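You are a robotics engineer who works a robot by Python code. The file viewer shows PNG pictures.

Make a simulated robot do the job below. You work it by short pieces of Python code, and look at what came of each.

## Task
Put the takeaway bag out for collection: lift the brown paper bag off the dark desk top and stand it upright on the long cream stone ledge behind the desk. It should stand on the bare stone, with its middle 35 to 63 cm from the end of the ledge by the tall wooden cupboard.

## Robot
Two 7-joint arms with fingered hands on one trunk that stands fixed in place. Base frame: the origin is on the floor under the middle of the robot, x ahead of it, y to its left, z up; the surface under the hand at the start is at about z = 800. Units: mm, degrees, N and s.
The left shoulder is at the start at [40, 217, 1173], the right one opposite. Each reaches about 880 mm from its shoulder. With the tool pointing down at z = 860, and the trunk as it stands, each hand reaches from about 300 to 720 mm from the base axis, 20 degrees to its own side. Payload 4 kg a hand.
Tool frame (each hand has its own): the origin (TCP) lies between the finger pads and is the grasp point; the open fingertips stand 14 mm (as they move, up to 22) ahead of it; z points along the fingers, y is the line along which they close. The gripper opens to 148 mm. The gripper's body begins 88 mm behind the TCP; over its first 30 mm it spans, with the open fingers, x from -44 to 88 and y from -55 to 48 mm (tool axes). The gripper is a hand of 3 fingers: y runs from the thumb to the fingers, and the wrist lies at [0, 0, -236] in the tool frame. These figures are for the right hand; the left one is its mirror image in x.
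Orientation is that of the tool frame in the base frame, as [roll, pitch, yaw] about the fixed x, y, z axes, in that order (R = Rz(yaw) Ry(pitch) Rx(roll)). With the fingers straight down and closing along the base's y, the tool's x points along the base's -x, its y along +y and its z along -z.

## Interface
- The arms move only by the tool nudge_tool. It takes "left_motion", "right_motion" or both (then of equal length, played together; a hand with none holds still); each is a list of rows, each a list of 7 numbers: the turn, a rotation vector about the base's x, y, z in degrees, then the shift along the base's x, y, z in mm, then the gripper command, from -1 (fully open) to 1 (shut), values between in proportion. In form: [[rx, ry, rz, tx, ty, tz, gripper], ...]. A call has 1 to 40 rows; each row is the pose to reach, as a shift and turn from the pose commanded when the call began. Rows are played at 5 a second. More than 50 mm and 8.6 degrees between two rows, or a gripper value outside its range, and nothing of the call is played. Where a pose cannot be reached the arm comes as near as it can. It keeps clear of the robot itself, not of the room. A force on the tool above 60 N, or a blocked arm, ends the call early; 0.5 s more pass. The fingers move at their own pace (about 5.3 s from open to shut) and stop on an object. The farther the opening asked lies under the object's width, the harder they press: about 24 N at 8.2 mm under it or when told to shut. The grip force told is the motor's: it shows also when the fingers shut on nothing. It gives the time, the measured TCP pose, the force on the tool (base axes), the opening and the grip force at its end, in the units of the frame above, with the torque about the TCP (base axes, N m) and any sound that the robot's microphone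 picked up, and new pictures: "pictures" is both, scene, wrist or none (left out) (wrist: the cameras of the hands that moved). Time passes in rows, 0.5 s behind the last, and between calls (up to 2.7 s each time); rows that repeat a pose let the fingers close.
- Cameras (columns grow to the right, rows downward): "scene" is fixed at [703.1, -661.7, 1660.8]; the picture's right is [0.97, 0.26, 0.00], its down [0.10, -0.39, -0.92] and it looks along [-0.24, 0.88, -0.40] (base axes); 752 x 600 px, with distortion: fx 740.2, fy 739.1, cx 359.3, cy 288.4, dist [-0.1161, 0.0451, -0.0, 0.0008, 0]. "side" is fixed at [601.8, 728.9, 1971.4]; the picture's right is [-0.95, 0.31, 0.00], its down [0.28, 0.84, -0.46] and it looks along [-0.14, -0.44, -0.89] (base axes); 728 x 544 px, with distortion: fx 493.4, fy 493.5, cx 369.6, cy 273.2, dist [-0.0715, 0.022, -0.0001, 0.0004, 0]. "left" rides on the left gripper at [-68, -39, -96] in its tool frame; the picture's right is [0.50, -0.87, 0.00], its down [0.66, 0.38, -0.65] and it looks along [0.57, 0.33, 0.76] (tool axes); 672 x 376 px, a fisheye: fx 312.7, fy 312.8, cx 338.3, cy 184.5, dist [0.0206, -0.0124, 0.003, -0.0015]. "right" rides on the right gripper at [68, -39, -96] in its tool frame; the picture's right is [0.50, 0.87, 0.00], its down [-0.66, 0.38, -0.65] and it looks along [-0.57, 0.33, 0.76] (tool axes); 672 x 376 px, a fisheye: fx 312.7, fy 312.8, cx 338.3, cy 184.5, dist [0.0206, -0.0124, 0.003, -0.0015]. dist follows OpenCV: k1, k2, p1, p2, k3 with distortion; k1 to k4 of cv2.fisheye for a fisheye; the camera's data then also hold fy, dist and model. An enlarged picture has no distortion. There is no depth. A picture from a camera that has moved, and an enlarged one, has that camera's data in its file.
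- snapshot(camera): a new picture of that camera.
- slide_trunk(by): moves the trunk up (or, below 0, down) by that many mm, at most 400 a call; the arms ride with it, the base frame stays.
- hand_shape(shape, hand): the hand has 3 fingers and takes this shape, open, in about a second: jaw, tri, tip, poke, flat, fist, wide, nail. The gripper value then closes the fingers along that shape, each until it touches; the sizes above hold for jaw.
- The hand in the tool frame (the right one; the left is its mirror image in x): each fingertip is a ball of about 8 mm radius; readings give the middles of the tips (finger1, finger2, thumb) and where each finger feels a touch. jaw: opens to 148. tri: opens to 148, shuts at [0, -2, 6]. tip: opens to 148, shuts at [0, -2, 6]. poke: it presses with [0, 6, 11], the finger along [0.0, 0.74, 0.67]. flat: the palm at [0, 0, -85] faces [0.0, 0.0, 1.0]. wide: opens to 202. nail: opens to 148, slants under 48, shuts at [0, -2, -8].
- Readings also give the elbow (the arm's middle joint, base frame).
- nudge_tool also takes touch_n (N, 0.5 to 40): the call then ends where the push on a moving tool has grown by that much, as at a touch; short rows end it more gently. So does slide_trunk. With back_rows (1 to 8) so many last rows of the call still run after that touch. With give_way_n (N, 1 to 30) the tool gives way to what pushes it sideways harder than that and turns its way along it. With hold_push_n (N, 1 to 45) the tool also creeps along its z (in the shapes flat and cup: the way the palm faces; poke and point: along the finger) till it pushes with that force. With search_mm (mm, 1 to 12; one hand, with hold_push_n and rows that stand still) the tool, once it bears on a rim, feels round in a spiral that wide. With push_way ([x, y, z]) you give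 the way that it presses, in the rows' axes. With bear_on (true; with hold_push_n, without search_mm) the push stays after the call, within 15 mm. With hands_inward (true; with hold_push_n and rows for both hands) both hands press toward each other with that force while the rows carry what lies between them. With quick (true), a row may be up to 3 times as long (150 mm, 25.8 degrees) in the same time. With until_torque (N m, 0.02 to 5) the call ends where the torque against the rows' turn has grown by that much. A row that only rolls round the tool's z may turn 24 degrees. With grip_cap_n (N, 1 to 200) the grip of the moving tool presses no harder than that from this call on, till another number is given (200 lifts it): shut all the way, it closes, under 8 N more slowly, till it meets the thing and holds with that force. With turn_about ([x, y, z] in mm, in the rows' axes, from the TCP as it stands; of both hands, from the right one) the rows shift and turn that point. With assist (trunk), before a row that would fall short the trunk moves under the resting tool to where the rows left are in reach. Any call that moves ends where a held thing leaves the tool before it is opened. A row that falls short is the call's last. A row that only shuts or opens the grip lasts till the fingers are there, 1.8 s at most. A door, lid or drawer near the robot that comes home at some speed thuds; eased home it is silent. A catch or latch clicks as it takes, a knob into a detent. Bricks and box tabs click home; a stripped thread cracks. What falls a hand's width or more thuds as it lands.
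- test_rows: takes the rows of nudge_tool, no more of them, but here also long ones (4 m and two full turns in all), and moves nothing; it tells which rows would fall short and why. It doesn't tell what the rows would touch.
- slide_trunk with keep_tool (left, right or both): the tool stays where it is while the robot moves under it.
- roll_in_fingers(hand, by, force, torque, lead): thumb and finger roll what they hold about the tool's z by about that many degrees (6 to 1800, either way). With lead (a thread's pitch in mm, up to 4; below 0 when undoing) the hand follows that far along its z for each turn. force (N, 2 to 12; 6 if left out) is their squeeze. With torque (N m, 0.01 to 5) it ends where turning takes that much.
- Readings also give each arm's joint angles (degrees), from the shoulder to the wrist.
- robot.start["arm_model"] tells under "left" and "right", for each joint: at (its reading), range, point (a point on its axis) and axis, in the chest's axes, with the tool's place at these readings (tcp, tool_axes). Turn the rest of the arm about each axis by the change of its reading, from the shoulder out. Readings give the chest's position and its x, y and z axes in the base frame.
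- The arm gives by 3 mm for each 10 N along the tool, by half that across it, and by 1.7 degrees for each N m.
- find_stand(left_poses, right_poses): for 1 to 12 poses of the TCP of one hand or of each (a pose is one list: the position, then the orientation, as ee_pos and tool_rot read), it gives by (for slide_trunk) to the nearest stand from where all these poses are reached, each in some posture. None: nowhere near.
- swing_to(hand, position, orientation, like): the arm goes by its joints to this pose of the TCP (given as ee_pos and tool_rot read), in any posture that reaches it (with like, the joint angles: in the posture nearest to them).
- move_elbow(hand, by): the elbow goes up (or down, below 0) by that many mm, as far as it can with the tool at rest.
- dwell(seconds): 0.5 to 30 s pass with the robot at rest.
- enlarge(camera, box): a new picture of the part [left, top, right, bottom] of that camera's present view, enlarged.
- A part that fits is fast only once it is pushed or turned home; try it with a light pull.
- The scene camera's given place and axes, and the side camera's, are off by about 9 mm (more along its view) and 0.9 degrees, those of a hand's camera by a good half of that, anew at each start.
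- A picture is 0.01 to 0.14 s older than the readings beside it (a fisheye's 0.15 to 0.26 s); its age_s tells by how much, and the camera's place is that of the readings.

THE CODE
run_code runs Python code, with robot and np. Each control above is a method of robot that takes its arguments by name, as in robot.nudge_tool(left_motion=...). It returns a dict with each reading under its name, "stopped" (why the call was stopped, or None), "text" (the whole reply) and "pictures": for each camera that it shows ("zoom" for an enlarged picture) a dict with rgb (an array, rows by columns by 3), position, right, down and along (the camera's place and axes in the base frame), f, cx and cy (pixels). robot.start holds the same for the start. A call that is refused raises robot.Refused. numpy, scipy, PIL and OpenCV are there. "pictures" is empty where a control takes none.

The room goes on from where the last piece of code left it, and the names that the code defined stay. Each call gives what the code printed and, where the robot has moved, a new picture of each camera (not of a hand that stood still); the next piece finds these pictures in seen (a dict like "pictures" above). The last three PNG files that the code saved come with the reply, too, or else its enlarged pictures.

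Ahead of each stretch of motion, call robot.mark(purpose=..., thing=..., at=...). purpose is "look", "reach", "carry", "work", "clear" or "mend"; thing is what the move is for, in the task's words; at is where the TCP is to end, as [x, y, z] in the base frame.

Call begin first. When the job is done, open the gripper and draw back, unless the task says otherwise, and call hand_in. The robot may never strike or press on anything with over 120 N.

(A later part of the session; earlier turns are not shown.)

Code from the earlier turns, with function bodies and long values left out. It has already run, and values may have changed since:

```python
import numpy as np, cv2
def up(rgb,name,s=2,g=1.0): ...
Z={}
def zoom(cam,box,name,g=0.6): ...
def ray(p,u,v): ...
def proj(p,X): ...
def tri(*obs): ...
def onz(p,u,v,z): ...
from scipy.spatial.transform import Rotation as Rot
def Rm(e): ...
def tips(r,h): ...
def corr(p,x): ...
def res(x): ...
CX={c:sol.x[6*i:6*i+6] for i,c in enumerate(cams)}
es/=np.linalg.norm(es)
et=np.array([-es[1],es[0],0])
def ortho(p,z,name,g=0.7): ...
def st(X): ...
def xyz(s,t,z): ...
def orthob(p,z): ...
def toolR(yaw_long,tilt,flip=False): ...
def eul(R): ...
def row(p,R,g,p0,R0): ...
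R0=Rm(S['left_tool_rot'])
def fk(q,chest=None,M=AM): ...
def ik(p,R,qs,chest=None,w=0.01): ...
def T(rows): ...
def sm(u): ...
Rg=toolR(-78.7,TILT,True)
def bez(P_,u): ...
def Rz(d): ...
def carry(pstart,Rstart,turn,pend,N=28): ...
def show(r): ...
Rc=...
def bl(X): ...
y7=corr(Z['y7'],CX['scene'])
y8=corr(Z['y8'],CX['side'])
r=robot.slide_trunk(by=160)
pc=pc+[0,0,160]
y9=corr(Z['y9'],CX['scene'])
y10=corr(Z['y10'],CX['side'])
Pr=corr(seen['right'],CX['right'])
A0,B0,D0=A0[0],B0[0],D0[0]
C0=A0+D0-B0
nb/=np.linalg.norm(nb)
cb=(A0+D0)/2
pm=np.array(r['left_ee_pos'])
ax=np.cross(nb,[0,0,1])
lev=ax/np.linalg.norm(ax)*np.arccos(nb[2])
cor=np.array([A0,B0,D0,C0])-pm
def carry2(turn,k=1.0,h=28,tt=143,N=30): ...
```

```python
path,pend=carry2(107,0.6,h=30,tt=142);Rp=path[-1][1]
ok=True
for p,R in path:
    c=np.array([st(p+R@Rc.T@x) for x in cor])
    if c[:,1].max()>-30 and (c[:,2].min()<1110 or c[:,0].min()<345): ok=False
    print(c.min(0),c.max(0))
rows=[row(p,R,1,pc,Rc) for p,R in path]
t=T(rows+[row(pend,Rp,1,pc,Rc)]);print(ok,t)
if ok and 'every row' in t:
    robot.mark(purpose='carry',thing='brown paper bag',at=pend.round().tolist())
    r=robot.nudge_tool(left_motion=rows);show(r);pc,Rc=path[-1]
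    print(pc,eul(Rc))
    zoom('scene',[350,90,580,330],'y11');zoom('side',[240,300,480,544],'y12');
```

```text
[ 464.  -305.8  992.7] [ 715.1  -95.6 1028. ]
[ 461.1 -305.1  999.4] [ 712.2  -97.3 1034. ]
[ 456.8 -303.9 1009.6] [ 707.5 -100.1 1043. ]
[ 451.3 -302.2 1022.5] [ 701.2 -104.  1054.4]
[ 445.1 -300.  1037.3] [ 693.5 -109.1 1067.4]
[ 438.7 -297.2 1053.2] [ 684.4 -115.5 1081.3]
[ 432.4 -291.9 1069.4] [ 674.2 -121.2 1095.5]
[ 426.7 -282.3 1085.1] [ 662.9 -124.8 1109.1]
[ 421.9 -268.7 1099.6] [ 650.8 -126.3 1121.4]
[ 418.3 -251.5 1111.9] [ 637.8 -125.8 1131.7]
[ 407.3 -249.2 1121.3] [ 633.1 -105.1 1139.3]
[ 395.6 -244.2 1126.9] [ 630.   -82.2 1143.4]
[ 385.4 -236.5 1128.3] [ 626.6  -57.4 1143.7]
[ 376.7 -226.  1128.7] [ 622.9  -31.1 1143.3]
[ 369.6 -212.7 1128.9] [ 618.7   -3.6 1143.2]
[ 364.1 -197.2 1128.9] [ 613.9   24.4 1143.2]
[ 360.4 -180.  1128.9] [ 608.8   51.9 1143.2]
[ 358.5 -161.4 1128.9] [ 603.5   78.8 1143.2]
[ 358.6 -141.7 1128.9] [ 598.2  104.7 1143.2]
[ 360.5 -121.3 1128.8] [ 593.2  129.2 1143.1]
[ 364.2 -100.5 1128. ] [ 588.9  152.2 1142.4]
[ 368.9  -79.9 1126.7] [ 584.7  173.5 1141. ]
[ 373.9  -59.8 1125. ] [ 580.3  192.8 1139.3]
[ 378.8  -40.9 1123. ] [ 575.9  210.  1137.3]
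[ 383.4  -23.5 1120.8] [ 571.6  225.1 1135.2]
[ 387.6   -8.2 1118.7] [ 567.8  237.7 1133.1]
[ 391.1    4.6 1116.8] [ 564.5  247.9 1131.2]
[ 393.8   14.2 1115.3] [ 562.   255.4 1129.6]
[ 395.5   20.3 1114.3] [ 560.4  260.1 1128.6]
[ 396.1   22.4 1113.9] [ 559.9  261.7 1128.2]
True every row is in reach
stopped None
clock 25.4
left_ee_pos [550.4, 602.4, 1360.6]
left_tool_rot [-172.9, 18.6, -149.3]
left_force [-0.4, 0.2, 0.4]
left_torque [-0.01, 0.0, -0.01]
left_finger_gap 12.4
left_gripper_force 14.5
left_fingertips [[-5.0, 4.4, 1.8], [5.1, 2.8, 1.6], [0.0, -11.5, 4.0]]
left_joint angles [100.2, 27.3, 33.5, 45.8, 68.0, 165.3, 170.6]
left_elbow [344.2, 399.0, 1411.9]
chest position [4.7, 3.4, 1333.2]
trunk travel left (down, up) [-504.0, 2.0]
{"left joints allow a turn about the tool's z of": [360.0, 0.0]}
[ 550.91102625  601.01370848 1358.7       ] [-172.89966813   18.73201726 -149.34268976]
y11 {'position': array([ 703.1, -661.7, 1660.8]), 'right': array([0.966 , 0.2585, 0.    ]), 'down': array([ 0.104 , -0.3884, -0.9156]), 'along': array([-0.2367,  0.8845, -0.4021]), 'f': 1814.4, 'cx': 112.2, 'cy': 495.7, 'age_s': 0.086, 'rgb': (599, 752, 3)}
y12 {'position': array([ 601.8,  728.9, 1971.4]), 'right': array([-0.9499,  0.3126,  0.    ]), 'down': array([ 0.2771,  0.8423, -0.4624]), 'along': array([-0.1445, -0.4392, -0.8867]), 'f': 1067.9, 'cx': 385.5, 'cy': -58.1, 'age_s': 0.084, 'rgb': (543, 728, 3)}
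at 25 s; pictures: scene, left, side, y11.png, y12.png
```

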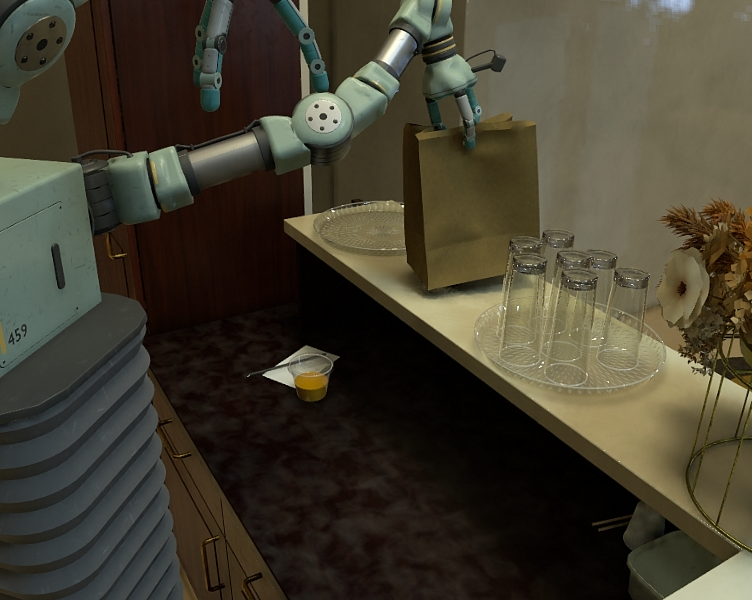

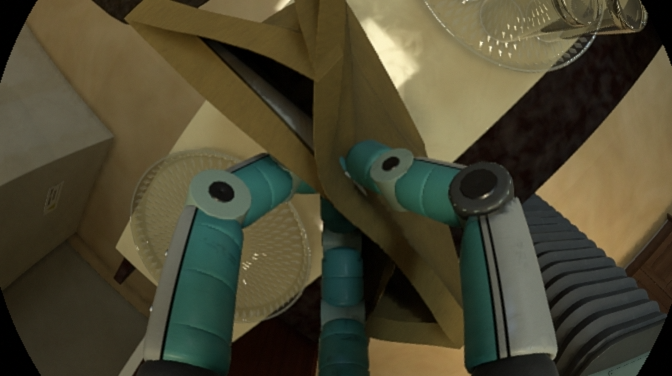

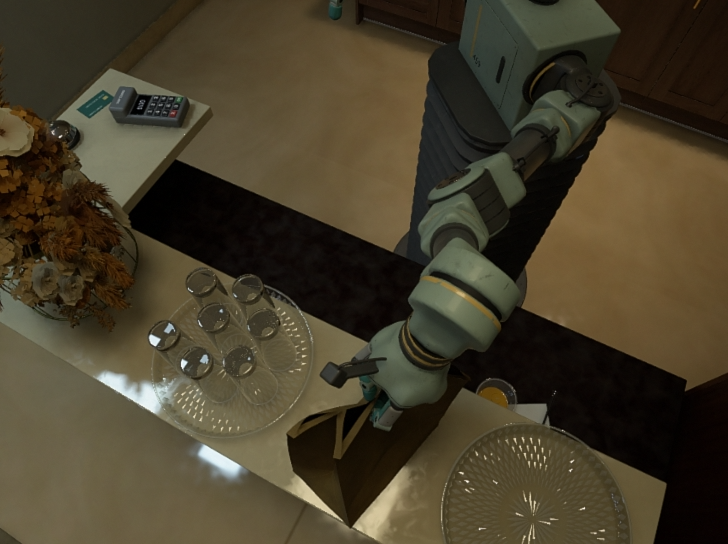

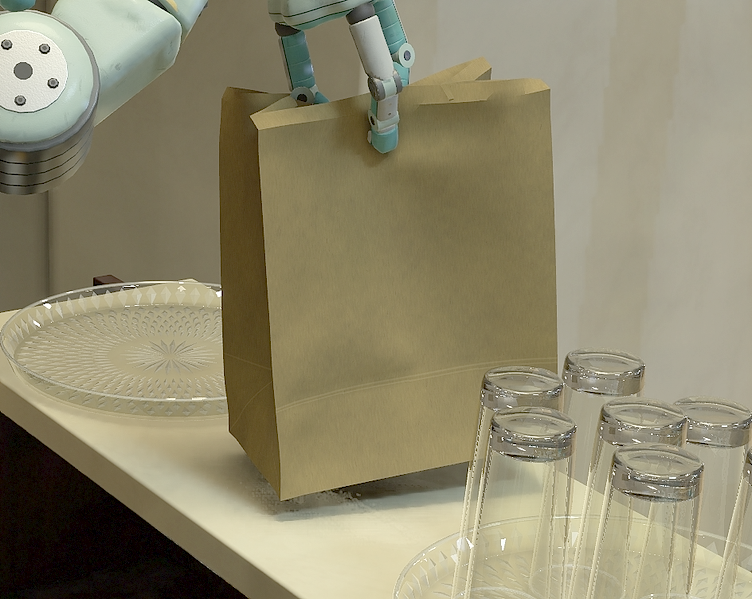

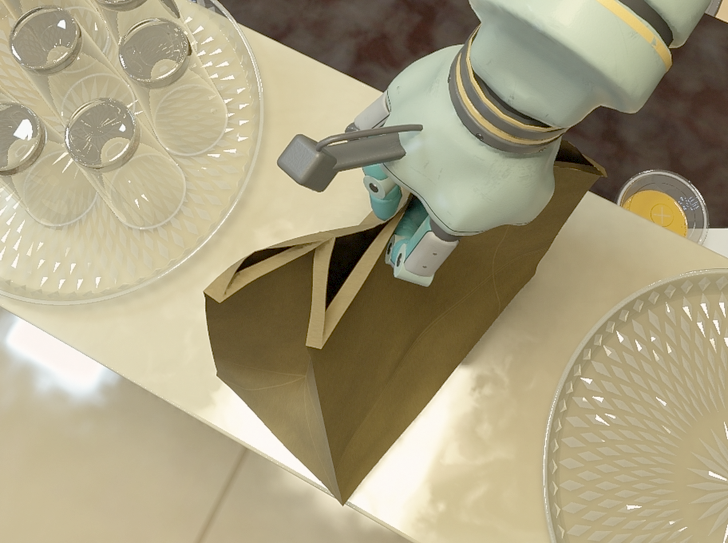

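```python
y11=corr(Z['y11'],CX['scene']);y12=corr(Z['y12'],CX['side'])
pm2=np.array(r['left_ee_pos'])
pred=np.array([pm2+Rc@Rg.T@x for x in cor]);print([st(x) for x in pred]);print(proj(y11,pred).round(),proj(y12,pred).round())
D=tri((y11,230,432),(y12,535,272));print(D,st(D[0]))
print('A',st(onz(y12,217,375,pred[0][2])),'B',st(onz(y12,343,505,pred[1][2])),'C',st(onz(y11,281,500,pred[3][2])))
p=zoom('right',[400,120,580,280],'y13');y13=corr(p,CX['right']);print(proj(y13,pred).round())
```

```text
[array([ 558.5,  237. , 1120.4]), array([ 435.1,  262.3, 1130.1]), array([ 394.8,   48.3, 1125.5]), array([ 518.2,   23. , 1115.8])]
[[529. 459.]
 [451. 387.]
 [196. 427.]
 [257. 505.]] [[244. 353.]
 [376. 469.]
 [546. 223.]
 [418. 130.]]
(array([ 445.1,  619.9, 1111.2]), [0.6, 0.6]) [ 387.7   83.8 1111.2]
A [ 568.6  259.3 1120.4] B [ 445.5  292.4 1130.1] C [ 519.2   42.8 1115.8]
y13 {'position': array([ 310.6,   28.5, 1633.3]), 'right': array([-0.5006,  0.8657, -0.    ]), 'down': array([0.6568, 0.3798, 0.6515]), 'along': array([ 0.5641,  0.3261, -0.7586]), 'f': 835.2, 'cx': -167.0, 'cy': 279.5, 'age_s': 0.231, 'rgb': (672, 672, 3)}
[[176. 411.]
 [316. 414.]
 [399. 224.]
 [227. 225.]]
at 25 s; pictures: y13.png
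```

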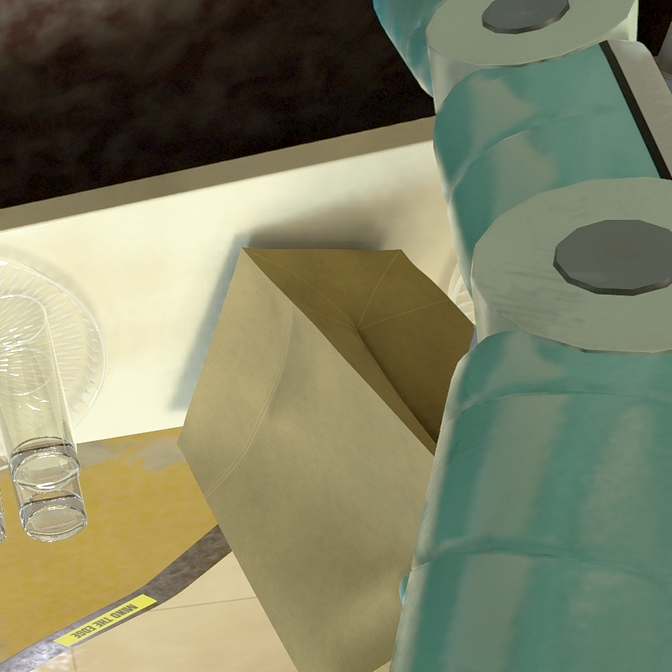

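```python
Cc=tri((y11,281,500),(y13,244,248));Dc=tri((y11,230,432),(y13,401,250),(y12,535,272));Ac=tri((y12,217,375),(y13,178,441))
print(Ac,Cc,Dc)
Ac,Cc,Dc=Ac[0],Cc[0],Dc[0];Bc=onz(y12,343,505,(Ac+Dc-Cc)[2])
print([st(x) for x in (Ac,Bc,Dc,Cc)],st(Ac+Dc-Cc),'tcp',st(pm2))
nb=np.cross(Dc-Cc,Cc-Ac);nb/=np.linalg.norm(nb);print(nb@es,nb@et,nb[2])
print(st(onz(y13,0,233,1091)),st(onz(y13,430,141,1091)),st(onz(y13,120,434,1091)),st(onz(y12,200,417,1091)))
```

```text
(array([ 693.4,  619.1, 1139. ]), [1.9, 1.9]) (array([ 506.2,  521.1, 1106.2]), [1.8, 1.8]) (array([ 444.5,  621.7, 1113.5]), [3.1, 4.0, 1.7])
[array([ 563.7,  259. , 1139. ]), array([ 445. ,  292. , 1146.3]), array([ 386. ,   84.7, 1113.5]), array([ 500.8,   57.3, 1106.2])] [ 448.9  286.4 1146.3] tcp [ 474.5  146.  1360.6]
0.022750463113697657 -0.16734732590355153 0.9856354746766387
[ 689.5    4.9 1091. ] [ 364.     2.1 1091. ] [ 604.8  297.8 1091. ] [ 570.1  289.9 1091. ]
at 25 s; pictures: none, as the robot has not moved
```

```python
lb=(Ac-Cc)*[1,1,0];lb/=np.linalg.norm(lb)
p1=pc-lb*31+es*6+[0,0,-17]
p2=p1+lb*30+[0,0,-14]
pts_=[pc+(p1-pc)*[sm(u),sm(u),u*u*.5+u*.5] for u in np.arange(1,6)/5]+[p1+(p2-p1)*[sm(u),sm(u),1-(1-u)**1.5] for u in np.arange(1,7)/6]
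rows=[row(p,Rc,1,pc,Rc) for p in pts_]
t=T(rows);print(t,st(p1),st(p2))
if 'every row' in t:
    robot.mark(purpose='carry',thing='brown paper bag',at=p2.round().tolist())
    r=robot.nudge_tool(left_motion=rows);show(r);pc=p2.copy()
    zoom('scene',[350,90,580,330],'y14');zoom('side',[240,300,480,544],'y15');zoom('right',[400,120,580,280],'y16');
```

```text
every row is in reach [ 472.6  115.8 1341.7] [ 481.5  144.4 1327.7]
stopped None
clock 27.9
left_ee_pos [553.8, 596.4, 1329.5]
left_tool_rot [-173.0, 18.5, -149.3]
left_force [0.5, 0.4, 1.1]
left_torque [-0.02, 0.01, 0.0]
left_finger_gap 12.4
left_gripper_force 14.4
left_fingertips [[-5.0, 4.4, 1.8], [5.1, 2.8, 1.6], [0.0, -11.5, 4.0]]
left_joint angles [96.4, 23.2, 42.0, 52.8, 65.5, 159.6, 170.8]
left_elbow [361.7, 379.8, 1391.7]
chest position [4.7, 3.2, 1333.4]
trunk travel left (down, up) [-504.0, 2.0]
{"left joints allow a turn about the tool's z of": [360.0, 0.0]}
y14 {'position': array([ 703.1, -661.7, 1660.8]), 'right': array([0.966 , 0.2585, 0.    ]), 'down': array([ 0.104 , -0.3884, -0.9156]), 'along': array([-0.2367,  0.8845, -0.4021]), 'f': 1814.4, 'cx': 112.2, 'cy': 495.7, 'age_s': 0.044, 'rgb': (599, 752, 3)}
y15 {'position': array([ 601.8,  728.9, 1971.4]), 'right': array([-0.9499,  0.3126,  0.    ]), 'down': array([ 0.2771,  0.8423, -0.4624]), 'along': array([-0.1445, -0.4392, -0.8867]), 'f': 1067.9, 'cx': 385.5, 'cy': -58.1, 'age_s': 0.108, 'rgb': (543, 728, 3)}
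y16 {'position': array([ 310.7,   28.3, 1633.3]), 'right': array([-5.005e-01,  8.657e-01,  2.000e-04]), 'down': array([0.6569, 0.3795, 0.6516]), 'along': array([ 0.5641,  0.3262, -0.7586]), 'f': 835.2, 'cx': -167.0, 'cy': 279.5, 'age_s': 0.221, 'rgb': (672, 672, 3)}
at 28 s; pictures: scene, left, side, y14.png, y15.png, y16.png
```

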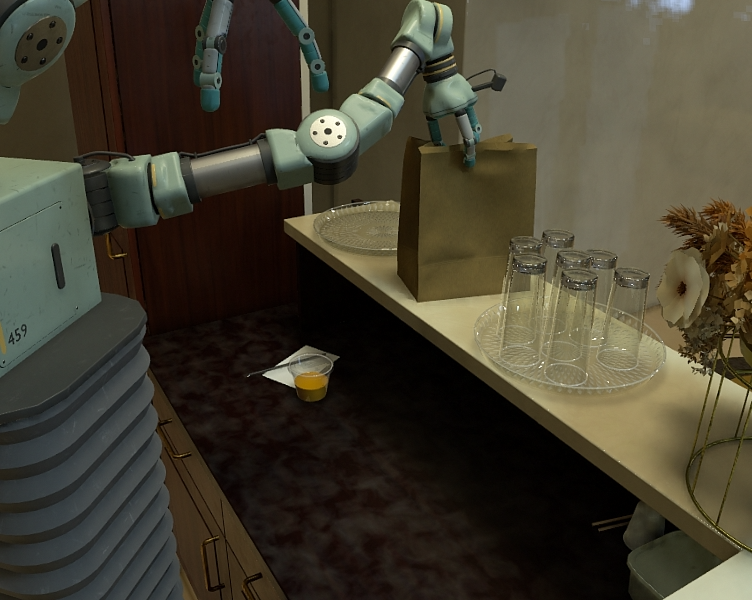

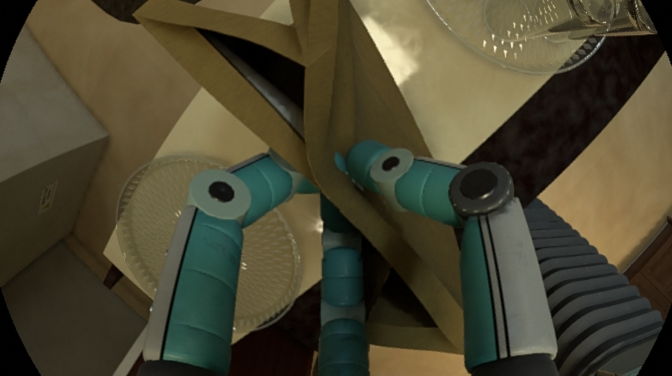

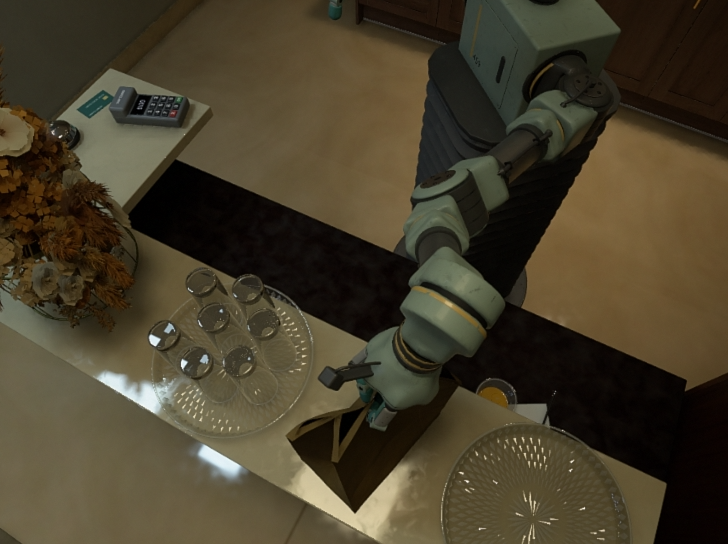

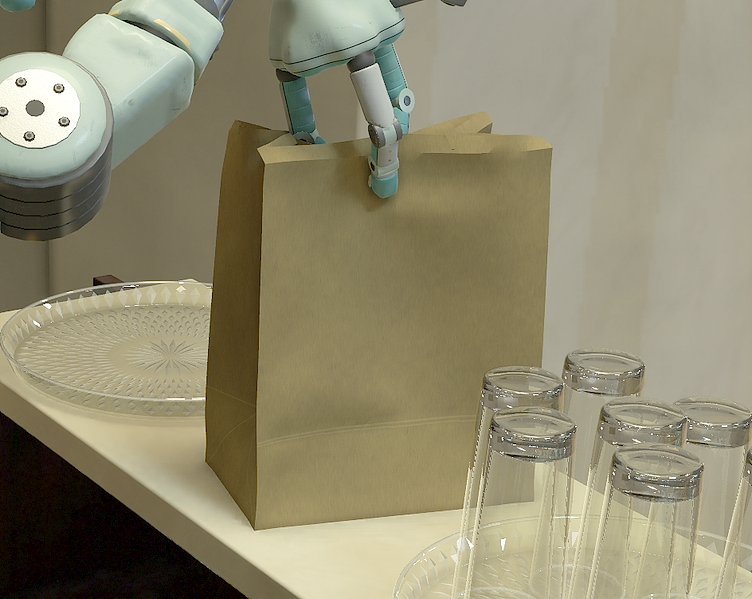

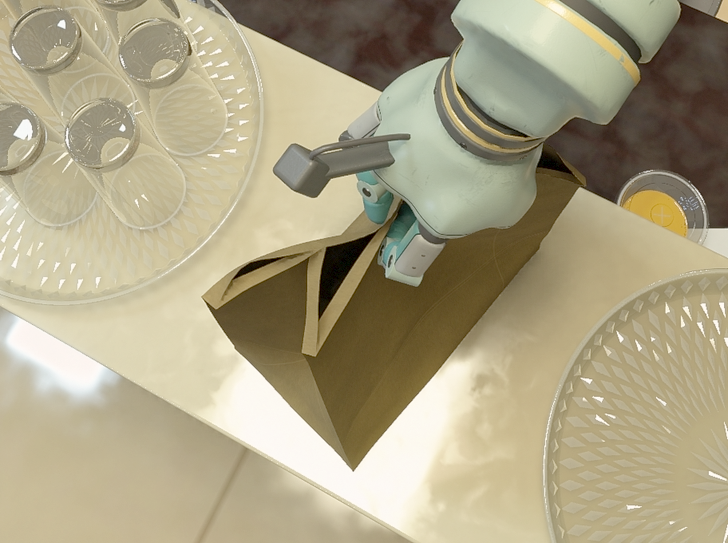

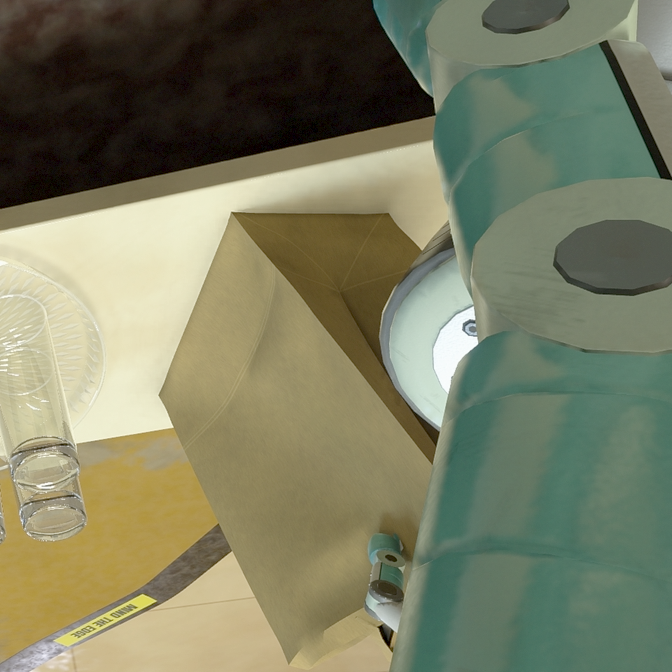

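```python
y14=corr(Z['y14'],CX['scene']);y15=corr(Z['y15'],CX['side']);y16=corr(Z['y16'],CX['right'])
Cc=tri((y14,254,530),(y16,232,212))[0];Dc=tri((y14,205,461),(y16,388,213),(y15,541,244))[0];Ac=tri((y15,236,349),(y16,159,395),(y14,534,501))[0];Bc=onz(y15,353,471,1091)
print([st(x) for x in (Ac,Bc,Dc,Cc)])
cb2=(Ac+Bc+Cc+Dc)/4;lb=(Ac+Bc-Cc-Dc)*[1,1,0];lb/=np.linalg.norm(lb);n2=np.array([-lb[1],lb[0],0])
print(st(cb2),np.degrees(np.arctan2(lb[1],lb[0])),(pc-cb2)@lb,(pc-cb2)@n2,Rc[:,1])
dn=27-(pc-cb2)@n2
po=pc+n2*dn+[0,0,4]
N=26
orow=[row(pc+(po-pc)*u,Rc,0.85-1.85*u,pc,Rc) for u in np.arange(1,N+1)/N]
print(dn,T(orow))
lt=Rz(-4.7)@lb
for back in [30,50,70]:
    print(back,T(orow+[row(po-lt*back+[0,0,75],Rc,-1,pc,Rc),row(po-lt*150+[0,0,125],Rc,-1,pc,Rc)]))
```

```text
[array([ 568.8,  237. , 1093.8]), array([ 450.4,  270.4, 1091. ]), array([ 390.3,   59. , 1095.8]), array([ 505.8,   31.1, 1090.3])]
[ 478.8  149.4 1092.7] 28.51481789593984 -3.9806374303446184 -3.9510267061393023 [-0.47184444  0.87387632 -0.11705987]
30.951026706139302 every row is in reach
30 every row is in reach
50 every row is in reach
70 every row is in reach
at 28 s; pictures: scene, side
```

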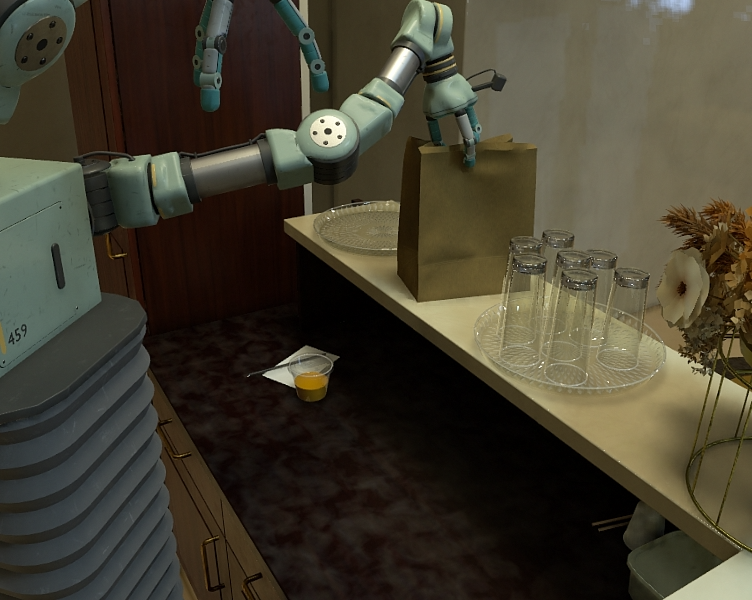

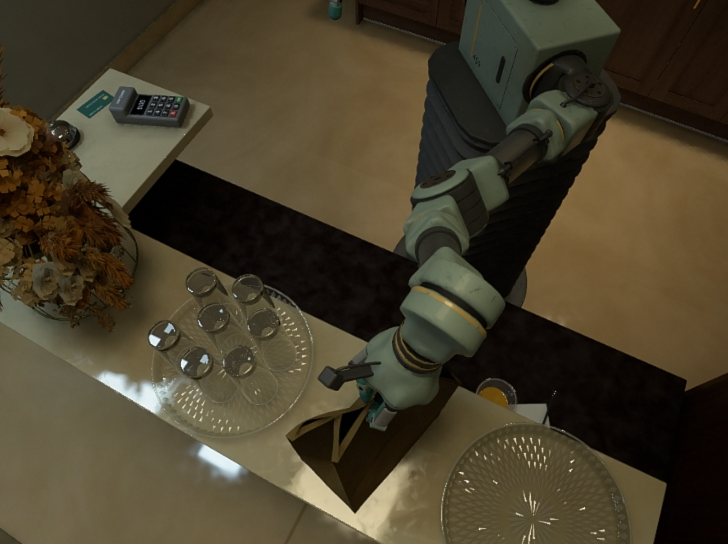

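```python
N=24
orow=[row(pc+(po-pc)*sm(u/.72),Rc,0.8-1.8*u,pc,Rc) for u in np.arange(1,N+1)/N]
robot.mark(purpose='clear',thing='brown paper bag',at=po.round().tolist())
r=robot.nudge_tool(left_motion=orow);show(r);pc=po.copy()
zoom('scene',[350,90,580,330],'y17');zoom('side',[240,300,480,544],'y18');
```

```text
stopped None
clock 36.8
left_ee_pos [540.8, 623.2, 1333.3]
left_tool_rot [-173.0, 18.6, -149.2]
left_force [-0.4, -0.3, -0.7]
left_torque [0.01, 0.01, 0.01]
left_finger_gap 146.3
left_gripper_force 0.1
left_fingertips [[-70.7, 40.6, 5.8], [71.1, 40.6, 5.5], [-0.9, -82.5, 6.1]]
left_joint angles [96.7, 28.9, 36.4, 48.7, 70.7, 162.2, 170.0]
left_elbow [347.4, 408.4, 1393.3]
chest position [4.6, 3.4, 1333.6]
trunk travel left (down, up) [-504.0, 2.0]
{'left_mean force': [0.07, 0.07, -0.04], 'right_mean force': [0.01, -0.03, 0.01], "left joints allow a turn about the tool's z of": [360.0, 0.0]}
y17 {'position': array([ 703.1, -661.7, 1660.8]), 'right': array([0.966 , 0.2585, 0.    ]), 'down': array([ 0.104 , -0.3884, -0.9156]), 'along': array([-0.2367,  0.8845, -0.4021]), 'f': 1814.4, 'cx': 112.2, 'cy': 495.7, 'age_s': 0.045, 'rgb': (599, 752, 3)}
y18 {'position': array([ 601.8,  728.9, 1971.4]), 'right': array([-0.9499,  0.3126,  0.    ]), 'down': array([ 0.2771,  0.8423, -0.4624]), 'along': array([-0.1445, -0.4392, -0.8867]), 'f': 1067.9, 'cx': 385.5, 'cy': -58.1, 'age_s': 0.109, 'rgb': (543, 728, 3)}
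at 37 s; pictures: scene, left, side, y17.png, y18.png
```

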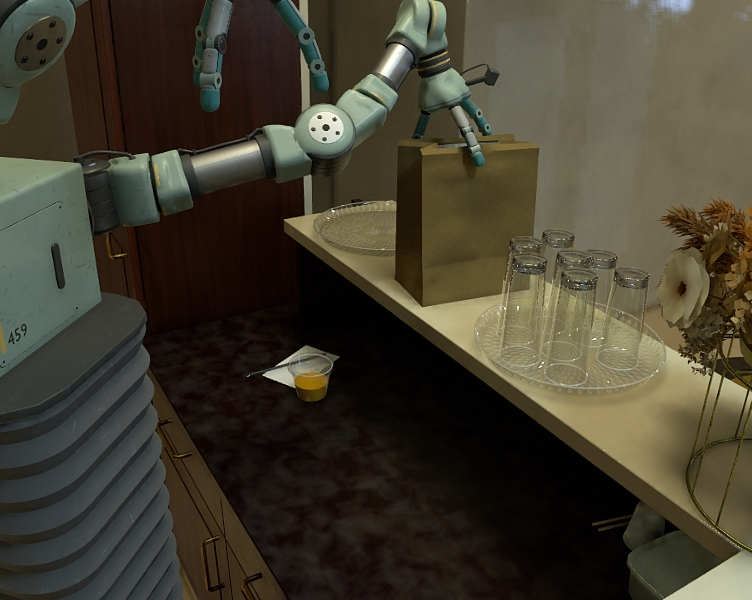

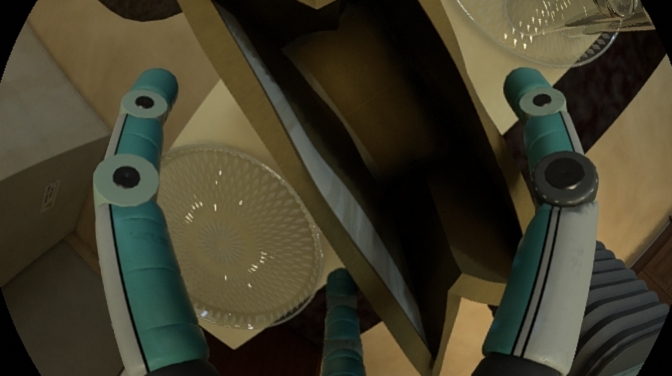

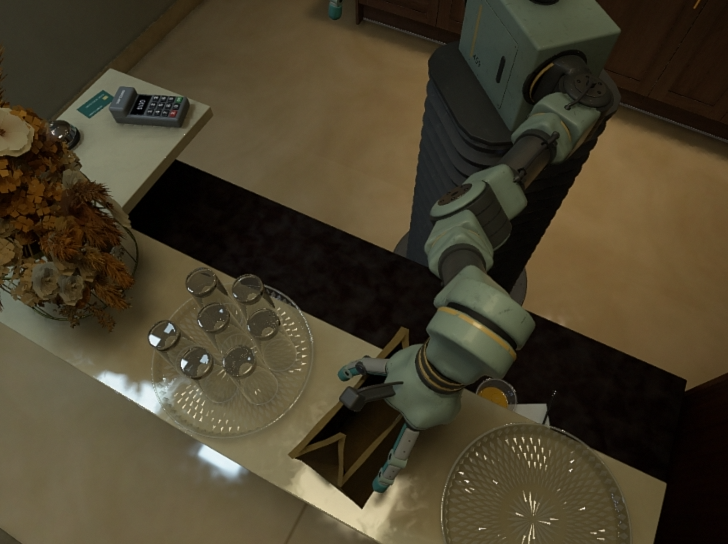

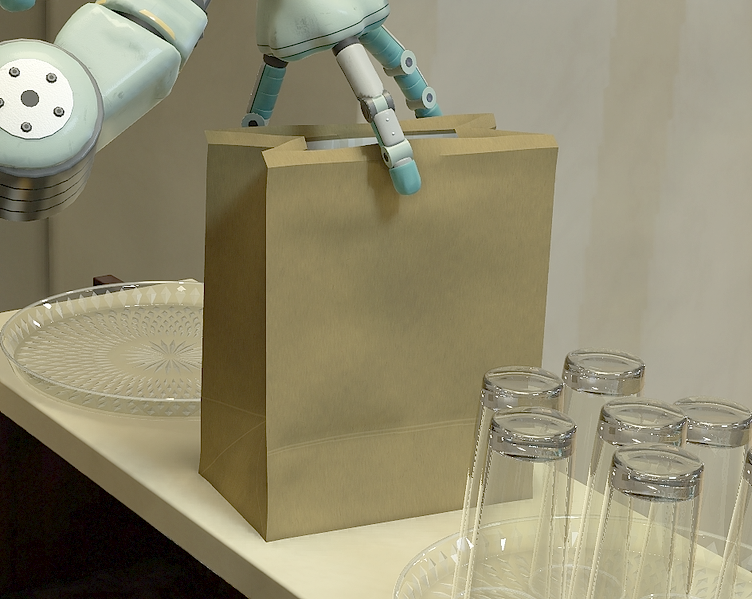

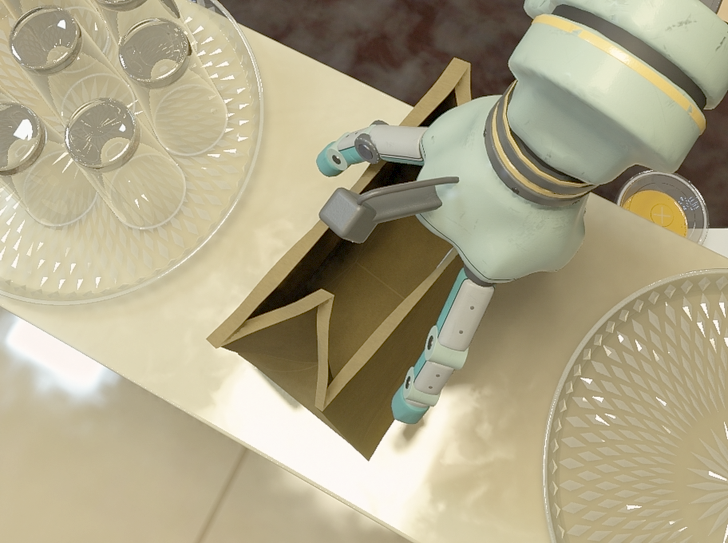

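```python
y17=corr(Z['y17'],CX['scene']);y18=corr(Z['y18'],CX['side'])
At=tri((y17,556,140),(y18,209,341));Bt=tri((y17,494,114),(y18,319,409));Ct=tri((y17,264,153),(y18,461,59))
print(At,Bt,Ct)
At,Bt,Ct=At[0],Bt[0],Ct[0]
lt=(At-Ct)*[1,1,0];lt/=np.linalg.norm(lt);nt=np.array([-lt[1],lt[0],0])
f=lambda X:np.array([(X-Ct)@lt,(X-Ct)@nt,X[2]]).round(1)
print(np.degrees(np.arctan2(lt[1],lt[0])),f(At),f(Bt),[f(x) for x in tips(r,'left')])
dR=Rm(r['left_tool_rot'])@R0.T
Plc=corr(seen['left'],np.r_[dR@CX['left'][:3],dR@CX['left'][3:]])
print([f(onz(Plc,u,v,1352)) for u,v in [(220,50),(300,190),(390,330)]])
pe=pc-lt*170+nt*5+[0,0,125]
ctrl=[pc,pc-lt*18+nt*6+[0,0,60],pc-lt*60+nt*6+[0,0,115],pe]
N=14
rrows=[row(bez(ctrl,sm(u)),Rc,-1,pc,Rc) for u in np.arange(1,N+1)/N]
print(T(rrows),pe)
```

```text
(array([ 670.1,  628.8, 1353.6]), [0.7, 0.7]) (array([ 622.9,  680.4, 1357.2]), [0.7, 0.7]) (array([ 484.7,  520.1, 1358.7]), [0.8, 0.8])
30.383091391631424 [ 214.9    0.  1353.6] [ 200.3   68.4 1357.2] [array([ 170.7,  100.7, 1345.7]), array([  36.2,   99.7, 1300.8]), array([ 100.7,  -22.1, 1337.4])]
[array([ 164.4,   65.9, 1352. ]), array([ 109.8,   68.6, 1352. ]), array([  33.8,   71.3, 1352. ])]
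every row is in reach [ 390.30621584  541.83027868 1456.7       ]
at 37 s; pictures: scene, side
```

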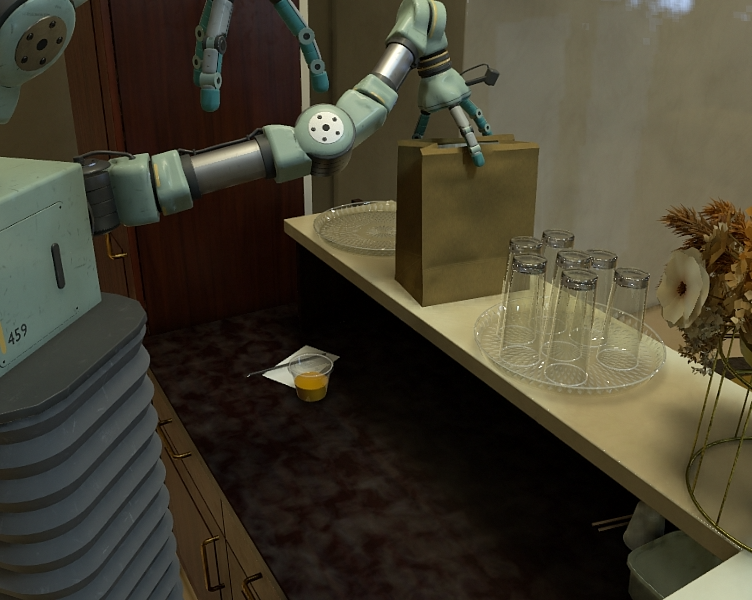

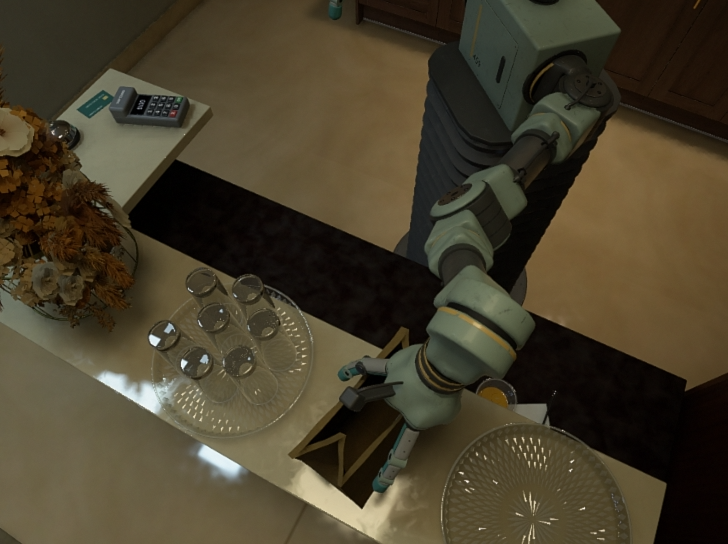

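```python
pe=pc-lt*170+[0,0,125]
ctrl=[pc,pc-lt*18+[0,0,60],pc-lt*60+[0,0,115],pe]
rrows=[row(bez(ctrl,sm(u)),Rc,-1,pc,Rc) for u in np.arange(1,N+1)/N]
t=T(rrows);print(t)
if 'every row' in t:
    robot.mark(purpose='clear',thing='brown paper bag',at=pe.round().tolist())
    r=robot.nudge_tool(left_motion=rrows);show(r);pc=pe.copy()
    zoom('scene',[350,90,580,330],'y19');zoom('side',[240,300,480,544],'y20');zoom('right',[400,120,580,280],'y21');
```

```text
every row is in reach
stopped None
clock 40.6
left_ee_pos [391.7, 535.5, 1458.3]
left_tool_rot [-172.9, 18.7, -149.3]
left_force [-0.9, -0.4, 0.3]
left_torque [0.05, -0.03, 0.03]
left_finger_gap 146.3
left_gripper_force 0.0
left_fingertips [[-70.7, 40.6, 5.8], [71.1, 40.6, 5.5], [-0.9, -82.5, 6.1]]
left_joint angles [124.6, 5.0, 63.0, 80.1, 15.9, 150.9, 145.0]
left_elbow [327.3, 272.9, 1550.2]
chest position [5.9, 2.1, 1333.4]
trunk travel left (down, up) [-504.0, 2.0]
{"left joints allow a turn about the tool's z of": [360.0, -30.0]}
y19 {'position': array([ 703.1, -661.7, 1660.8]), 'right': array([0.966 , 0.2585, 0.    ]), 'down': array([ 0.104 , -0.3884, -0.9156]), 'along': array([-0.2367,  0.8845, -0.4021]), 'f': 1814.4, 'cx': 112.2, 'cy': 495.7, 'age_s': 0.071, 'rgb': (599, 752, 3)}
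y20 {'position': array([ 601.8,  728.9, 1971.4]), 'right': array([-0.9499,  0.3126,  0.    ]), 'down': array([ 0.2771,  0.8423, -0.4624]), 'along': array([-0.1445, -0.4392, -0.8867]), 'f': 1067.9, 'cx': 385.5, 'cy': -58.1, 'age_s': 0.068, 'rgb': (543, 728, 3)}
y21 {'position': array([ 310.4,   28.2, 1633. ]), 'right': array([-5.005e-01,  8.657e-01,  2.000e-04]), 'down': array([0.6569, 0.3796, 0.6515]), 'along': array([ 0.564 ,  0.3262, -0.7586]), 'f': 835.2, 'cx': -167.0, 'cy': 279.5, 'age_s': 0.215, 'rgb': (672, 672, 3)}
at 41 s; pictures: scene, left, side, y19.png, y20.png, y21.png
```

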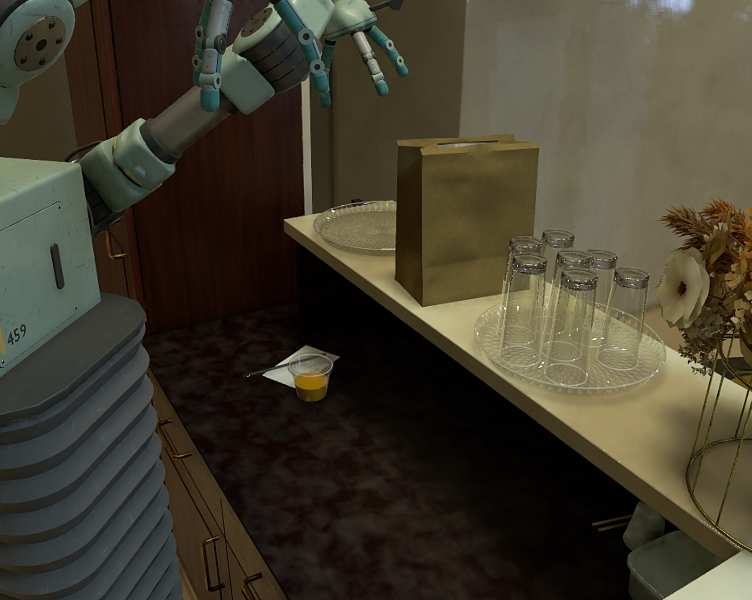

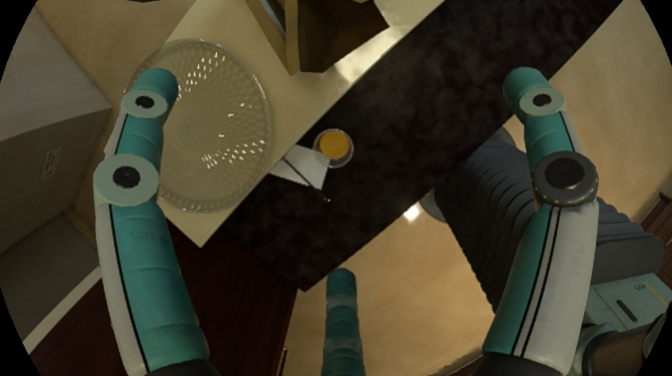

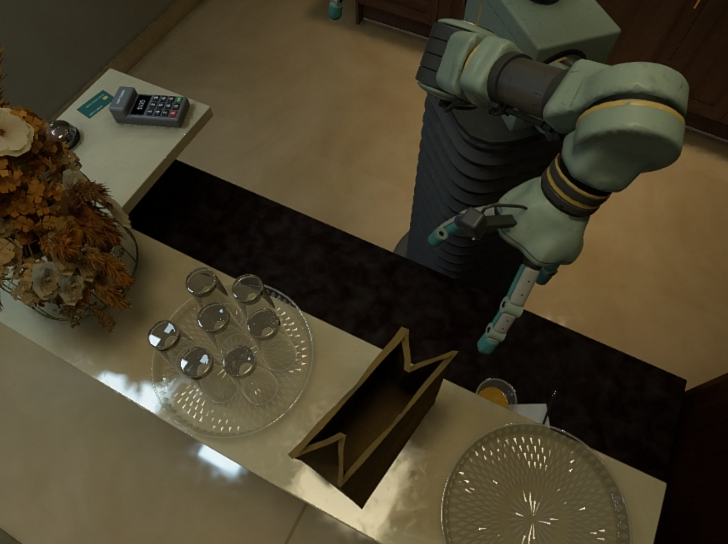

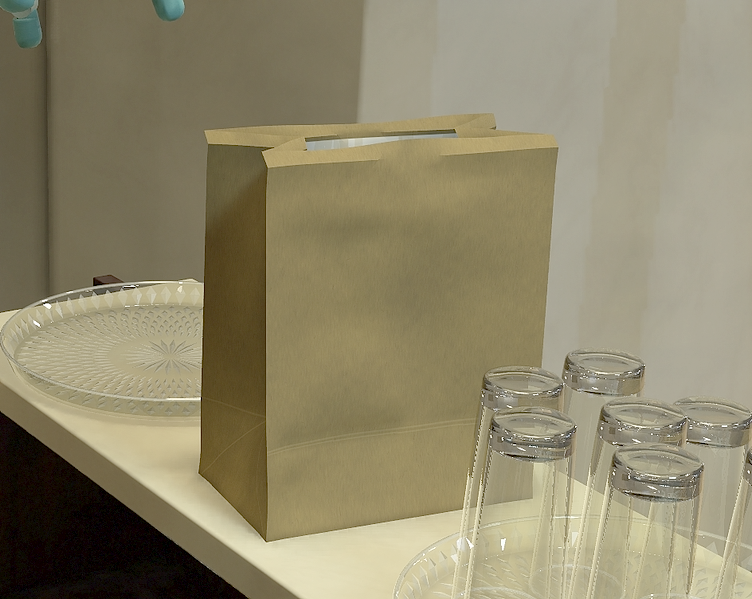

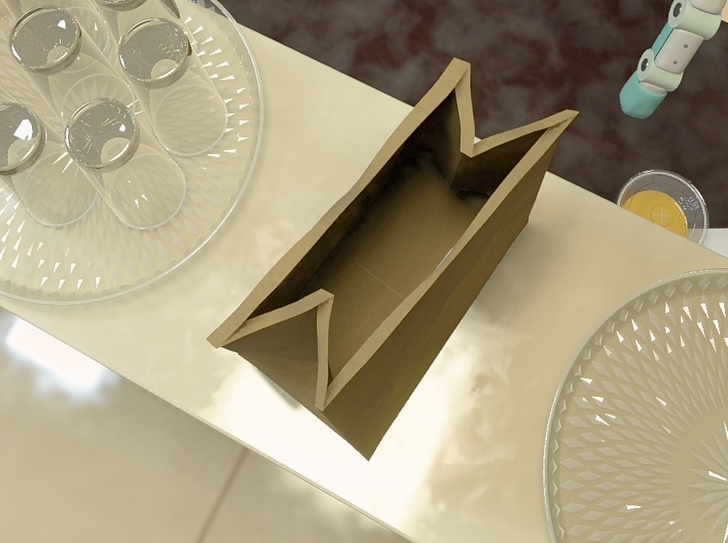

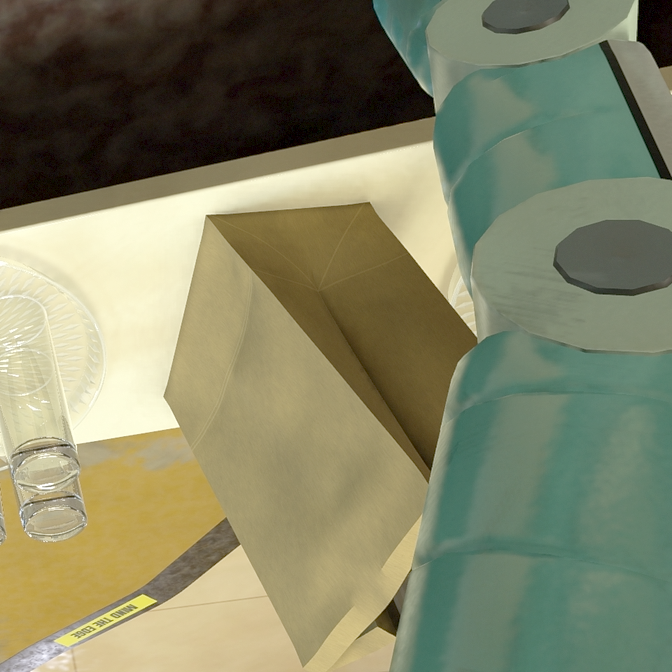

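```python
a_=corr(Z['y19'],CX['scene']);b_=corr(Z['y20'],CX['side']);c_=corr(Z['y21'],CX['right'])
F=[tri((a_,532,498),(c_,164,396))[0],onz(b_,369,461,1091),tri((a_,198,473),(b_,528,221),(c_,370,203))[0],tri((a_,267,541),(c_,207,215))[0]]
print([st(x) for x in F],st(np.mean(F,0)))
```

```text
[array([ 560.8,  244.3, 1090.2]), array([ 442.9,  259.2, 1091. ]), array([ 405.5,   45.1, 1094.5]), array([ 525.,   29., 1090.])] [ 483.5  144.4 1091.4]
at 41 s; pictures: none, as the robot has not moved
```

Request:
hand_in()

```text
Handed in.
```

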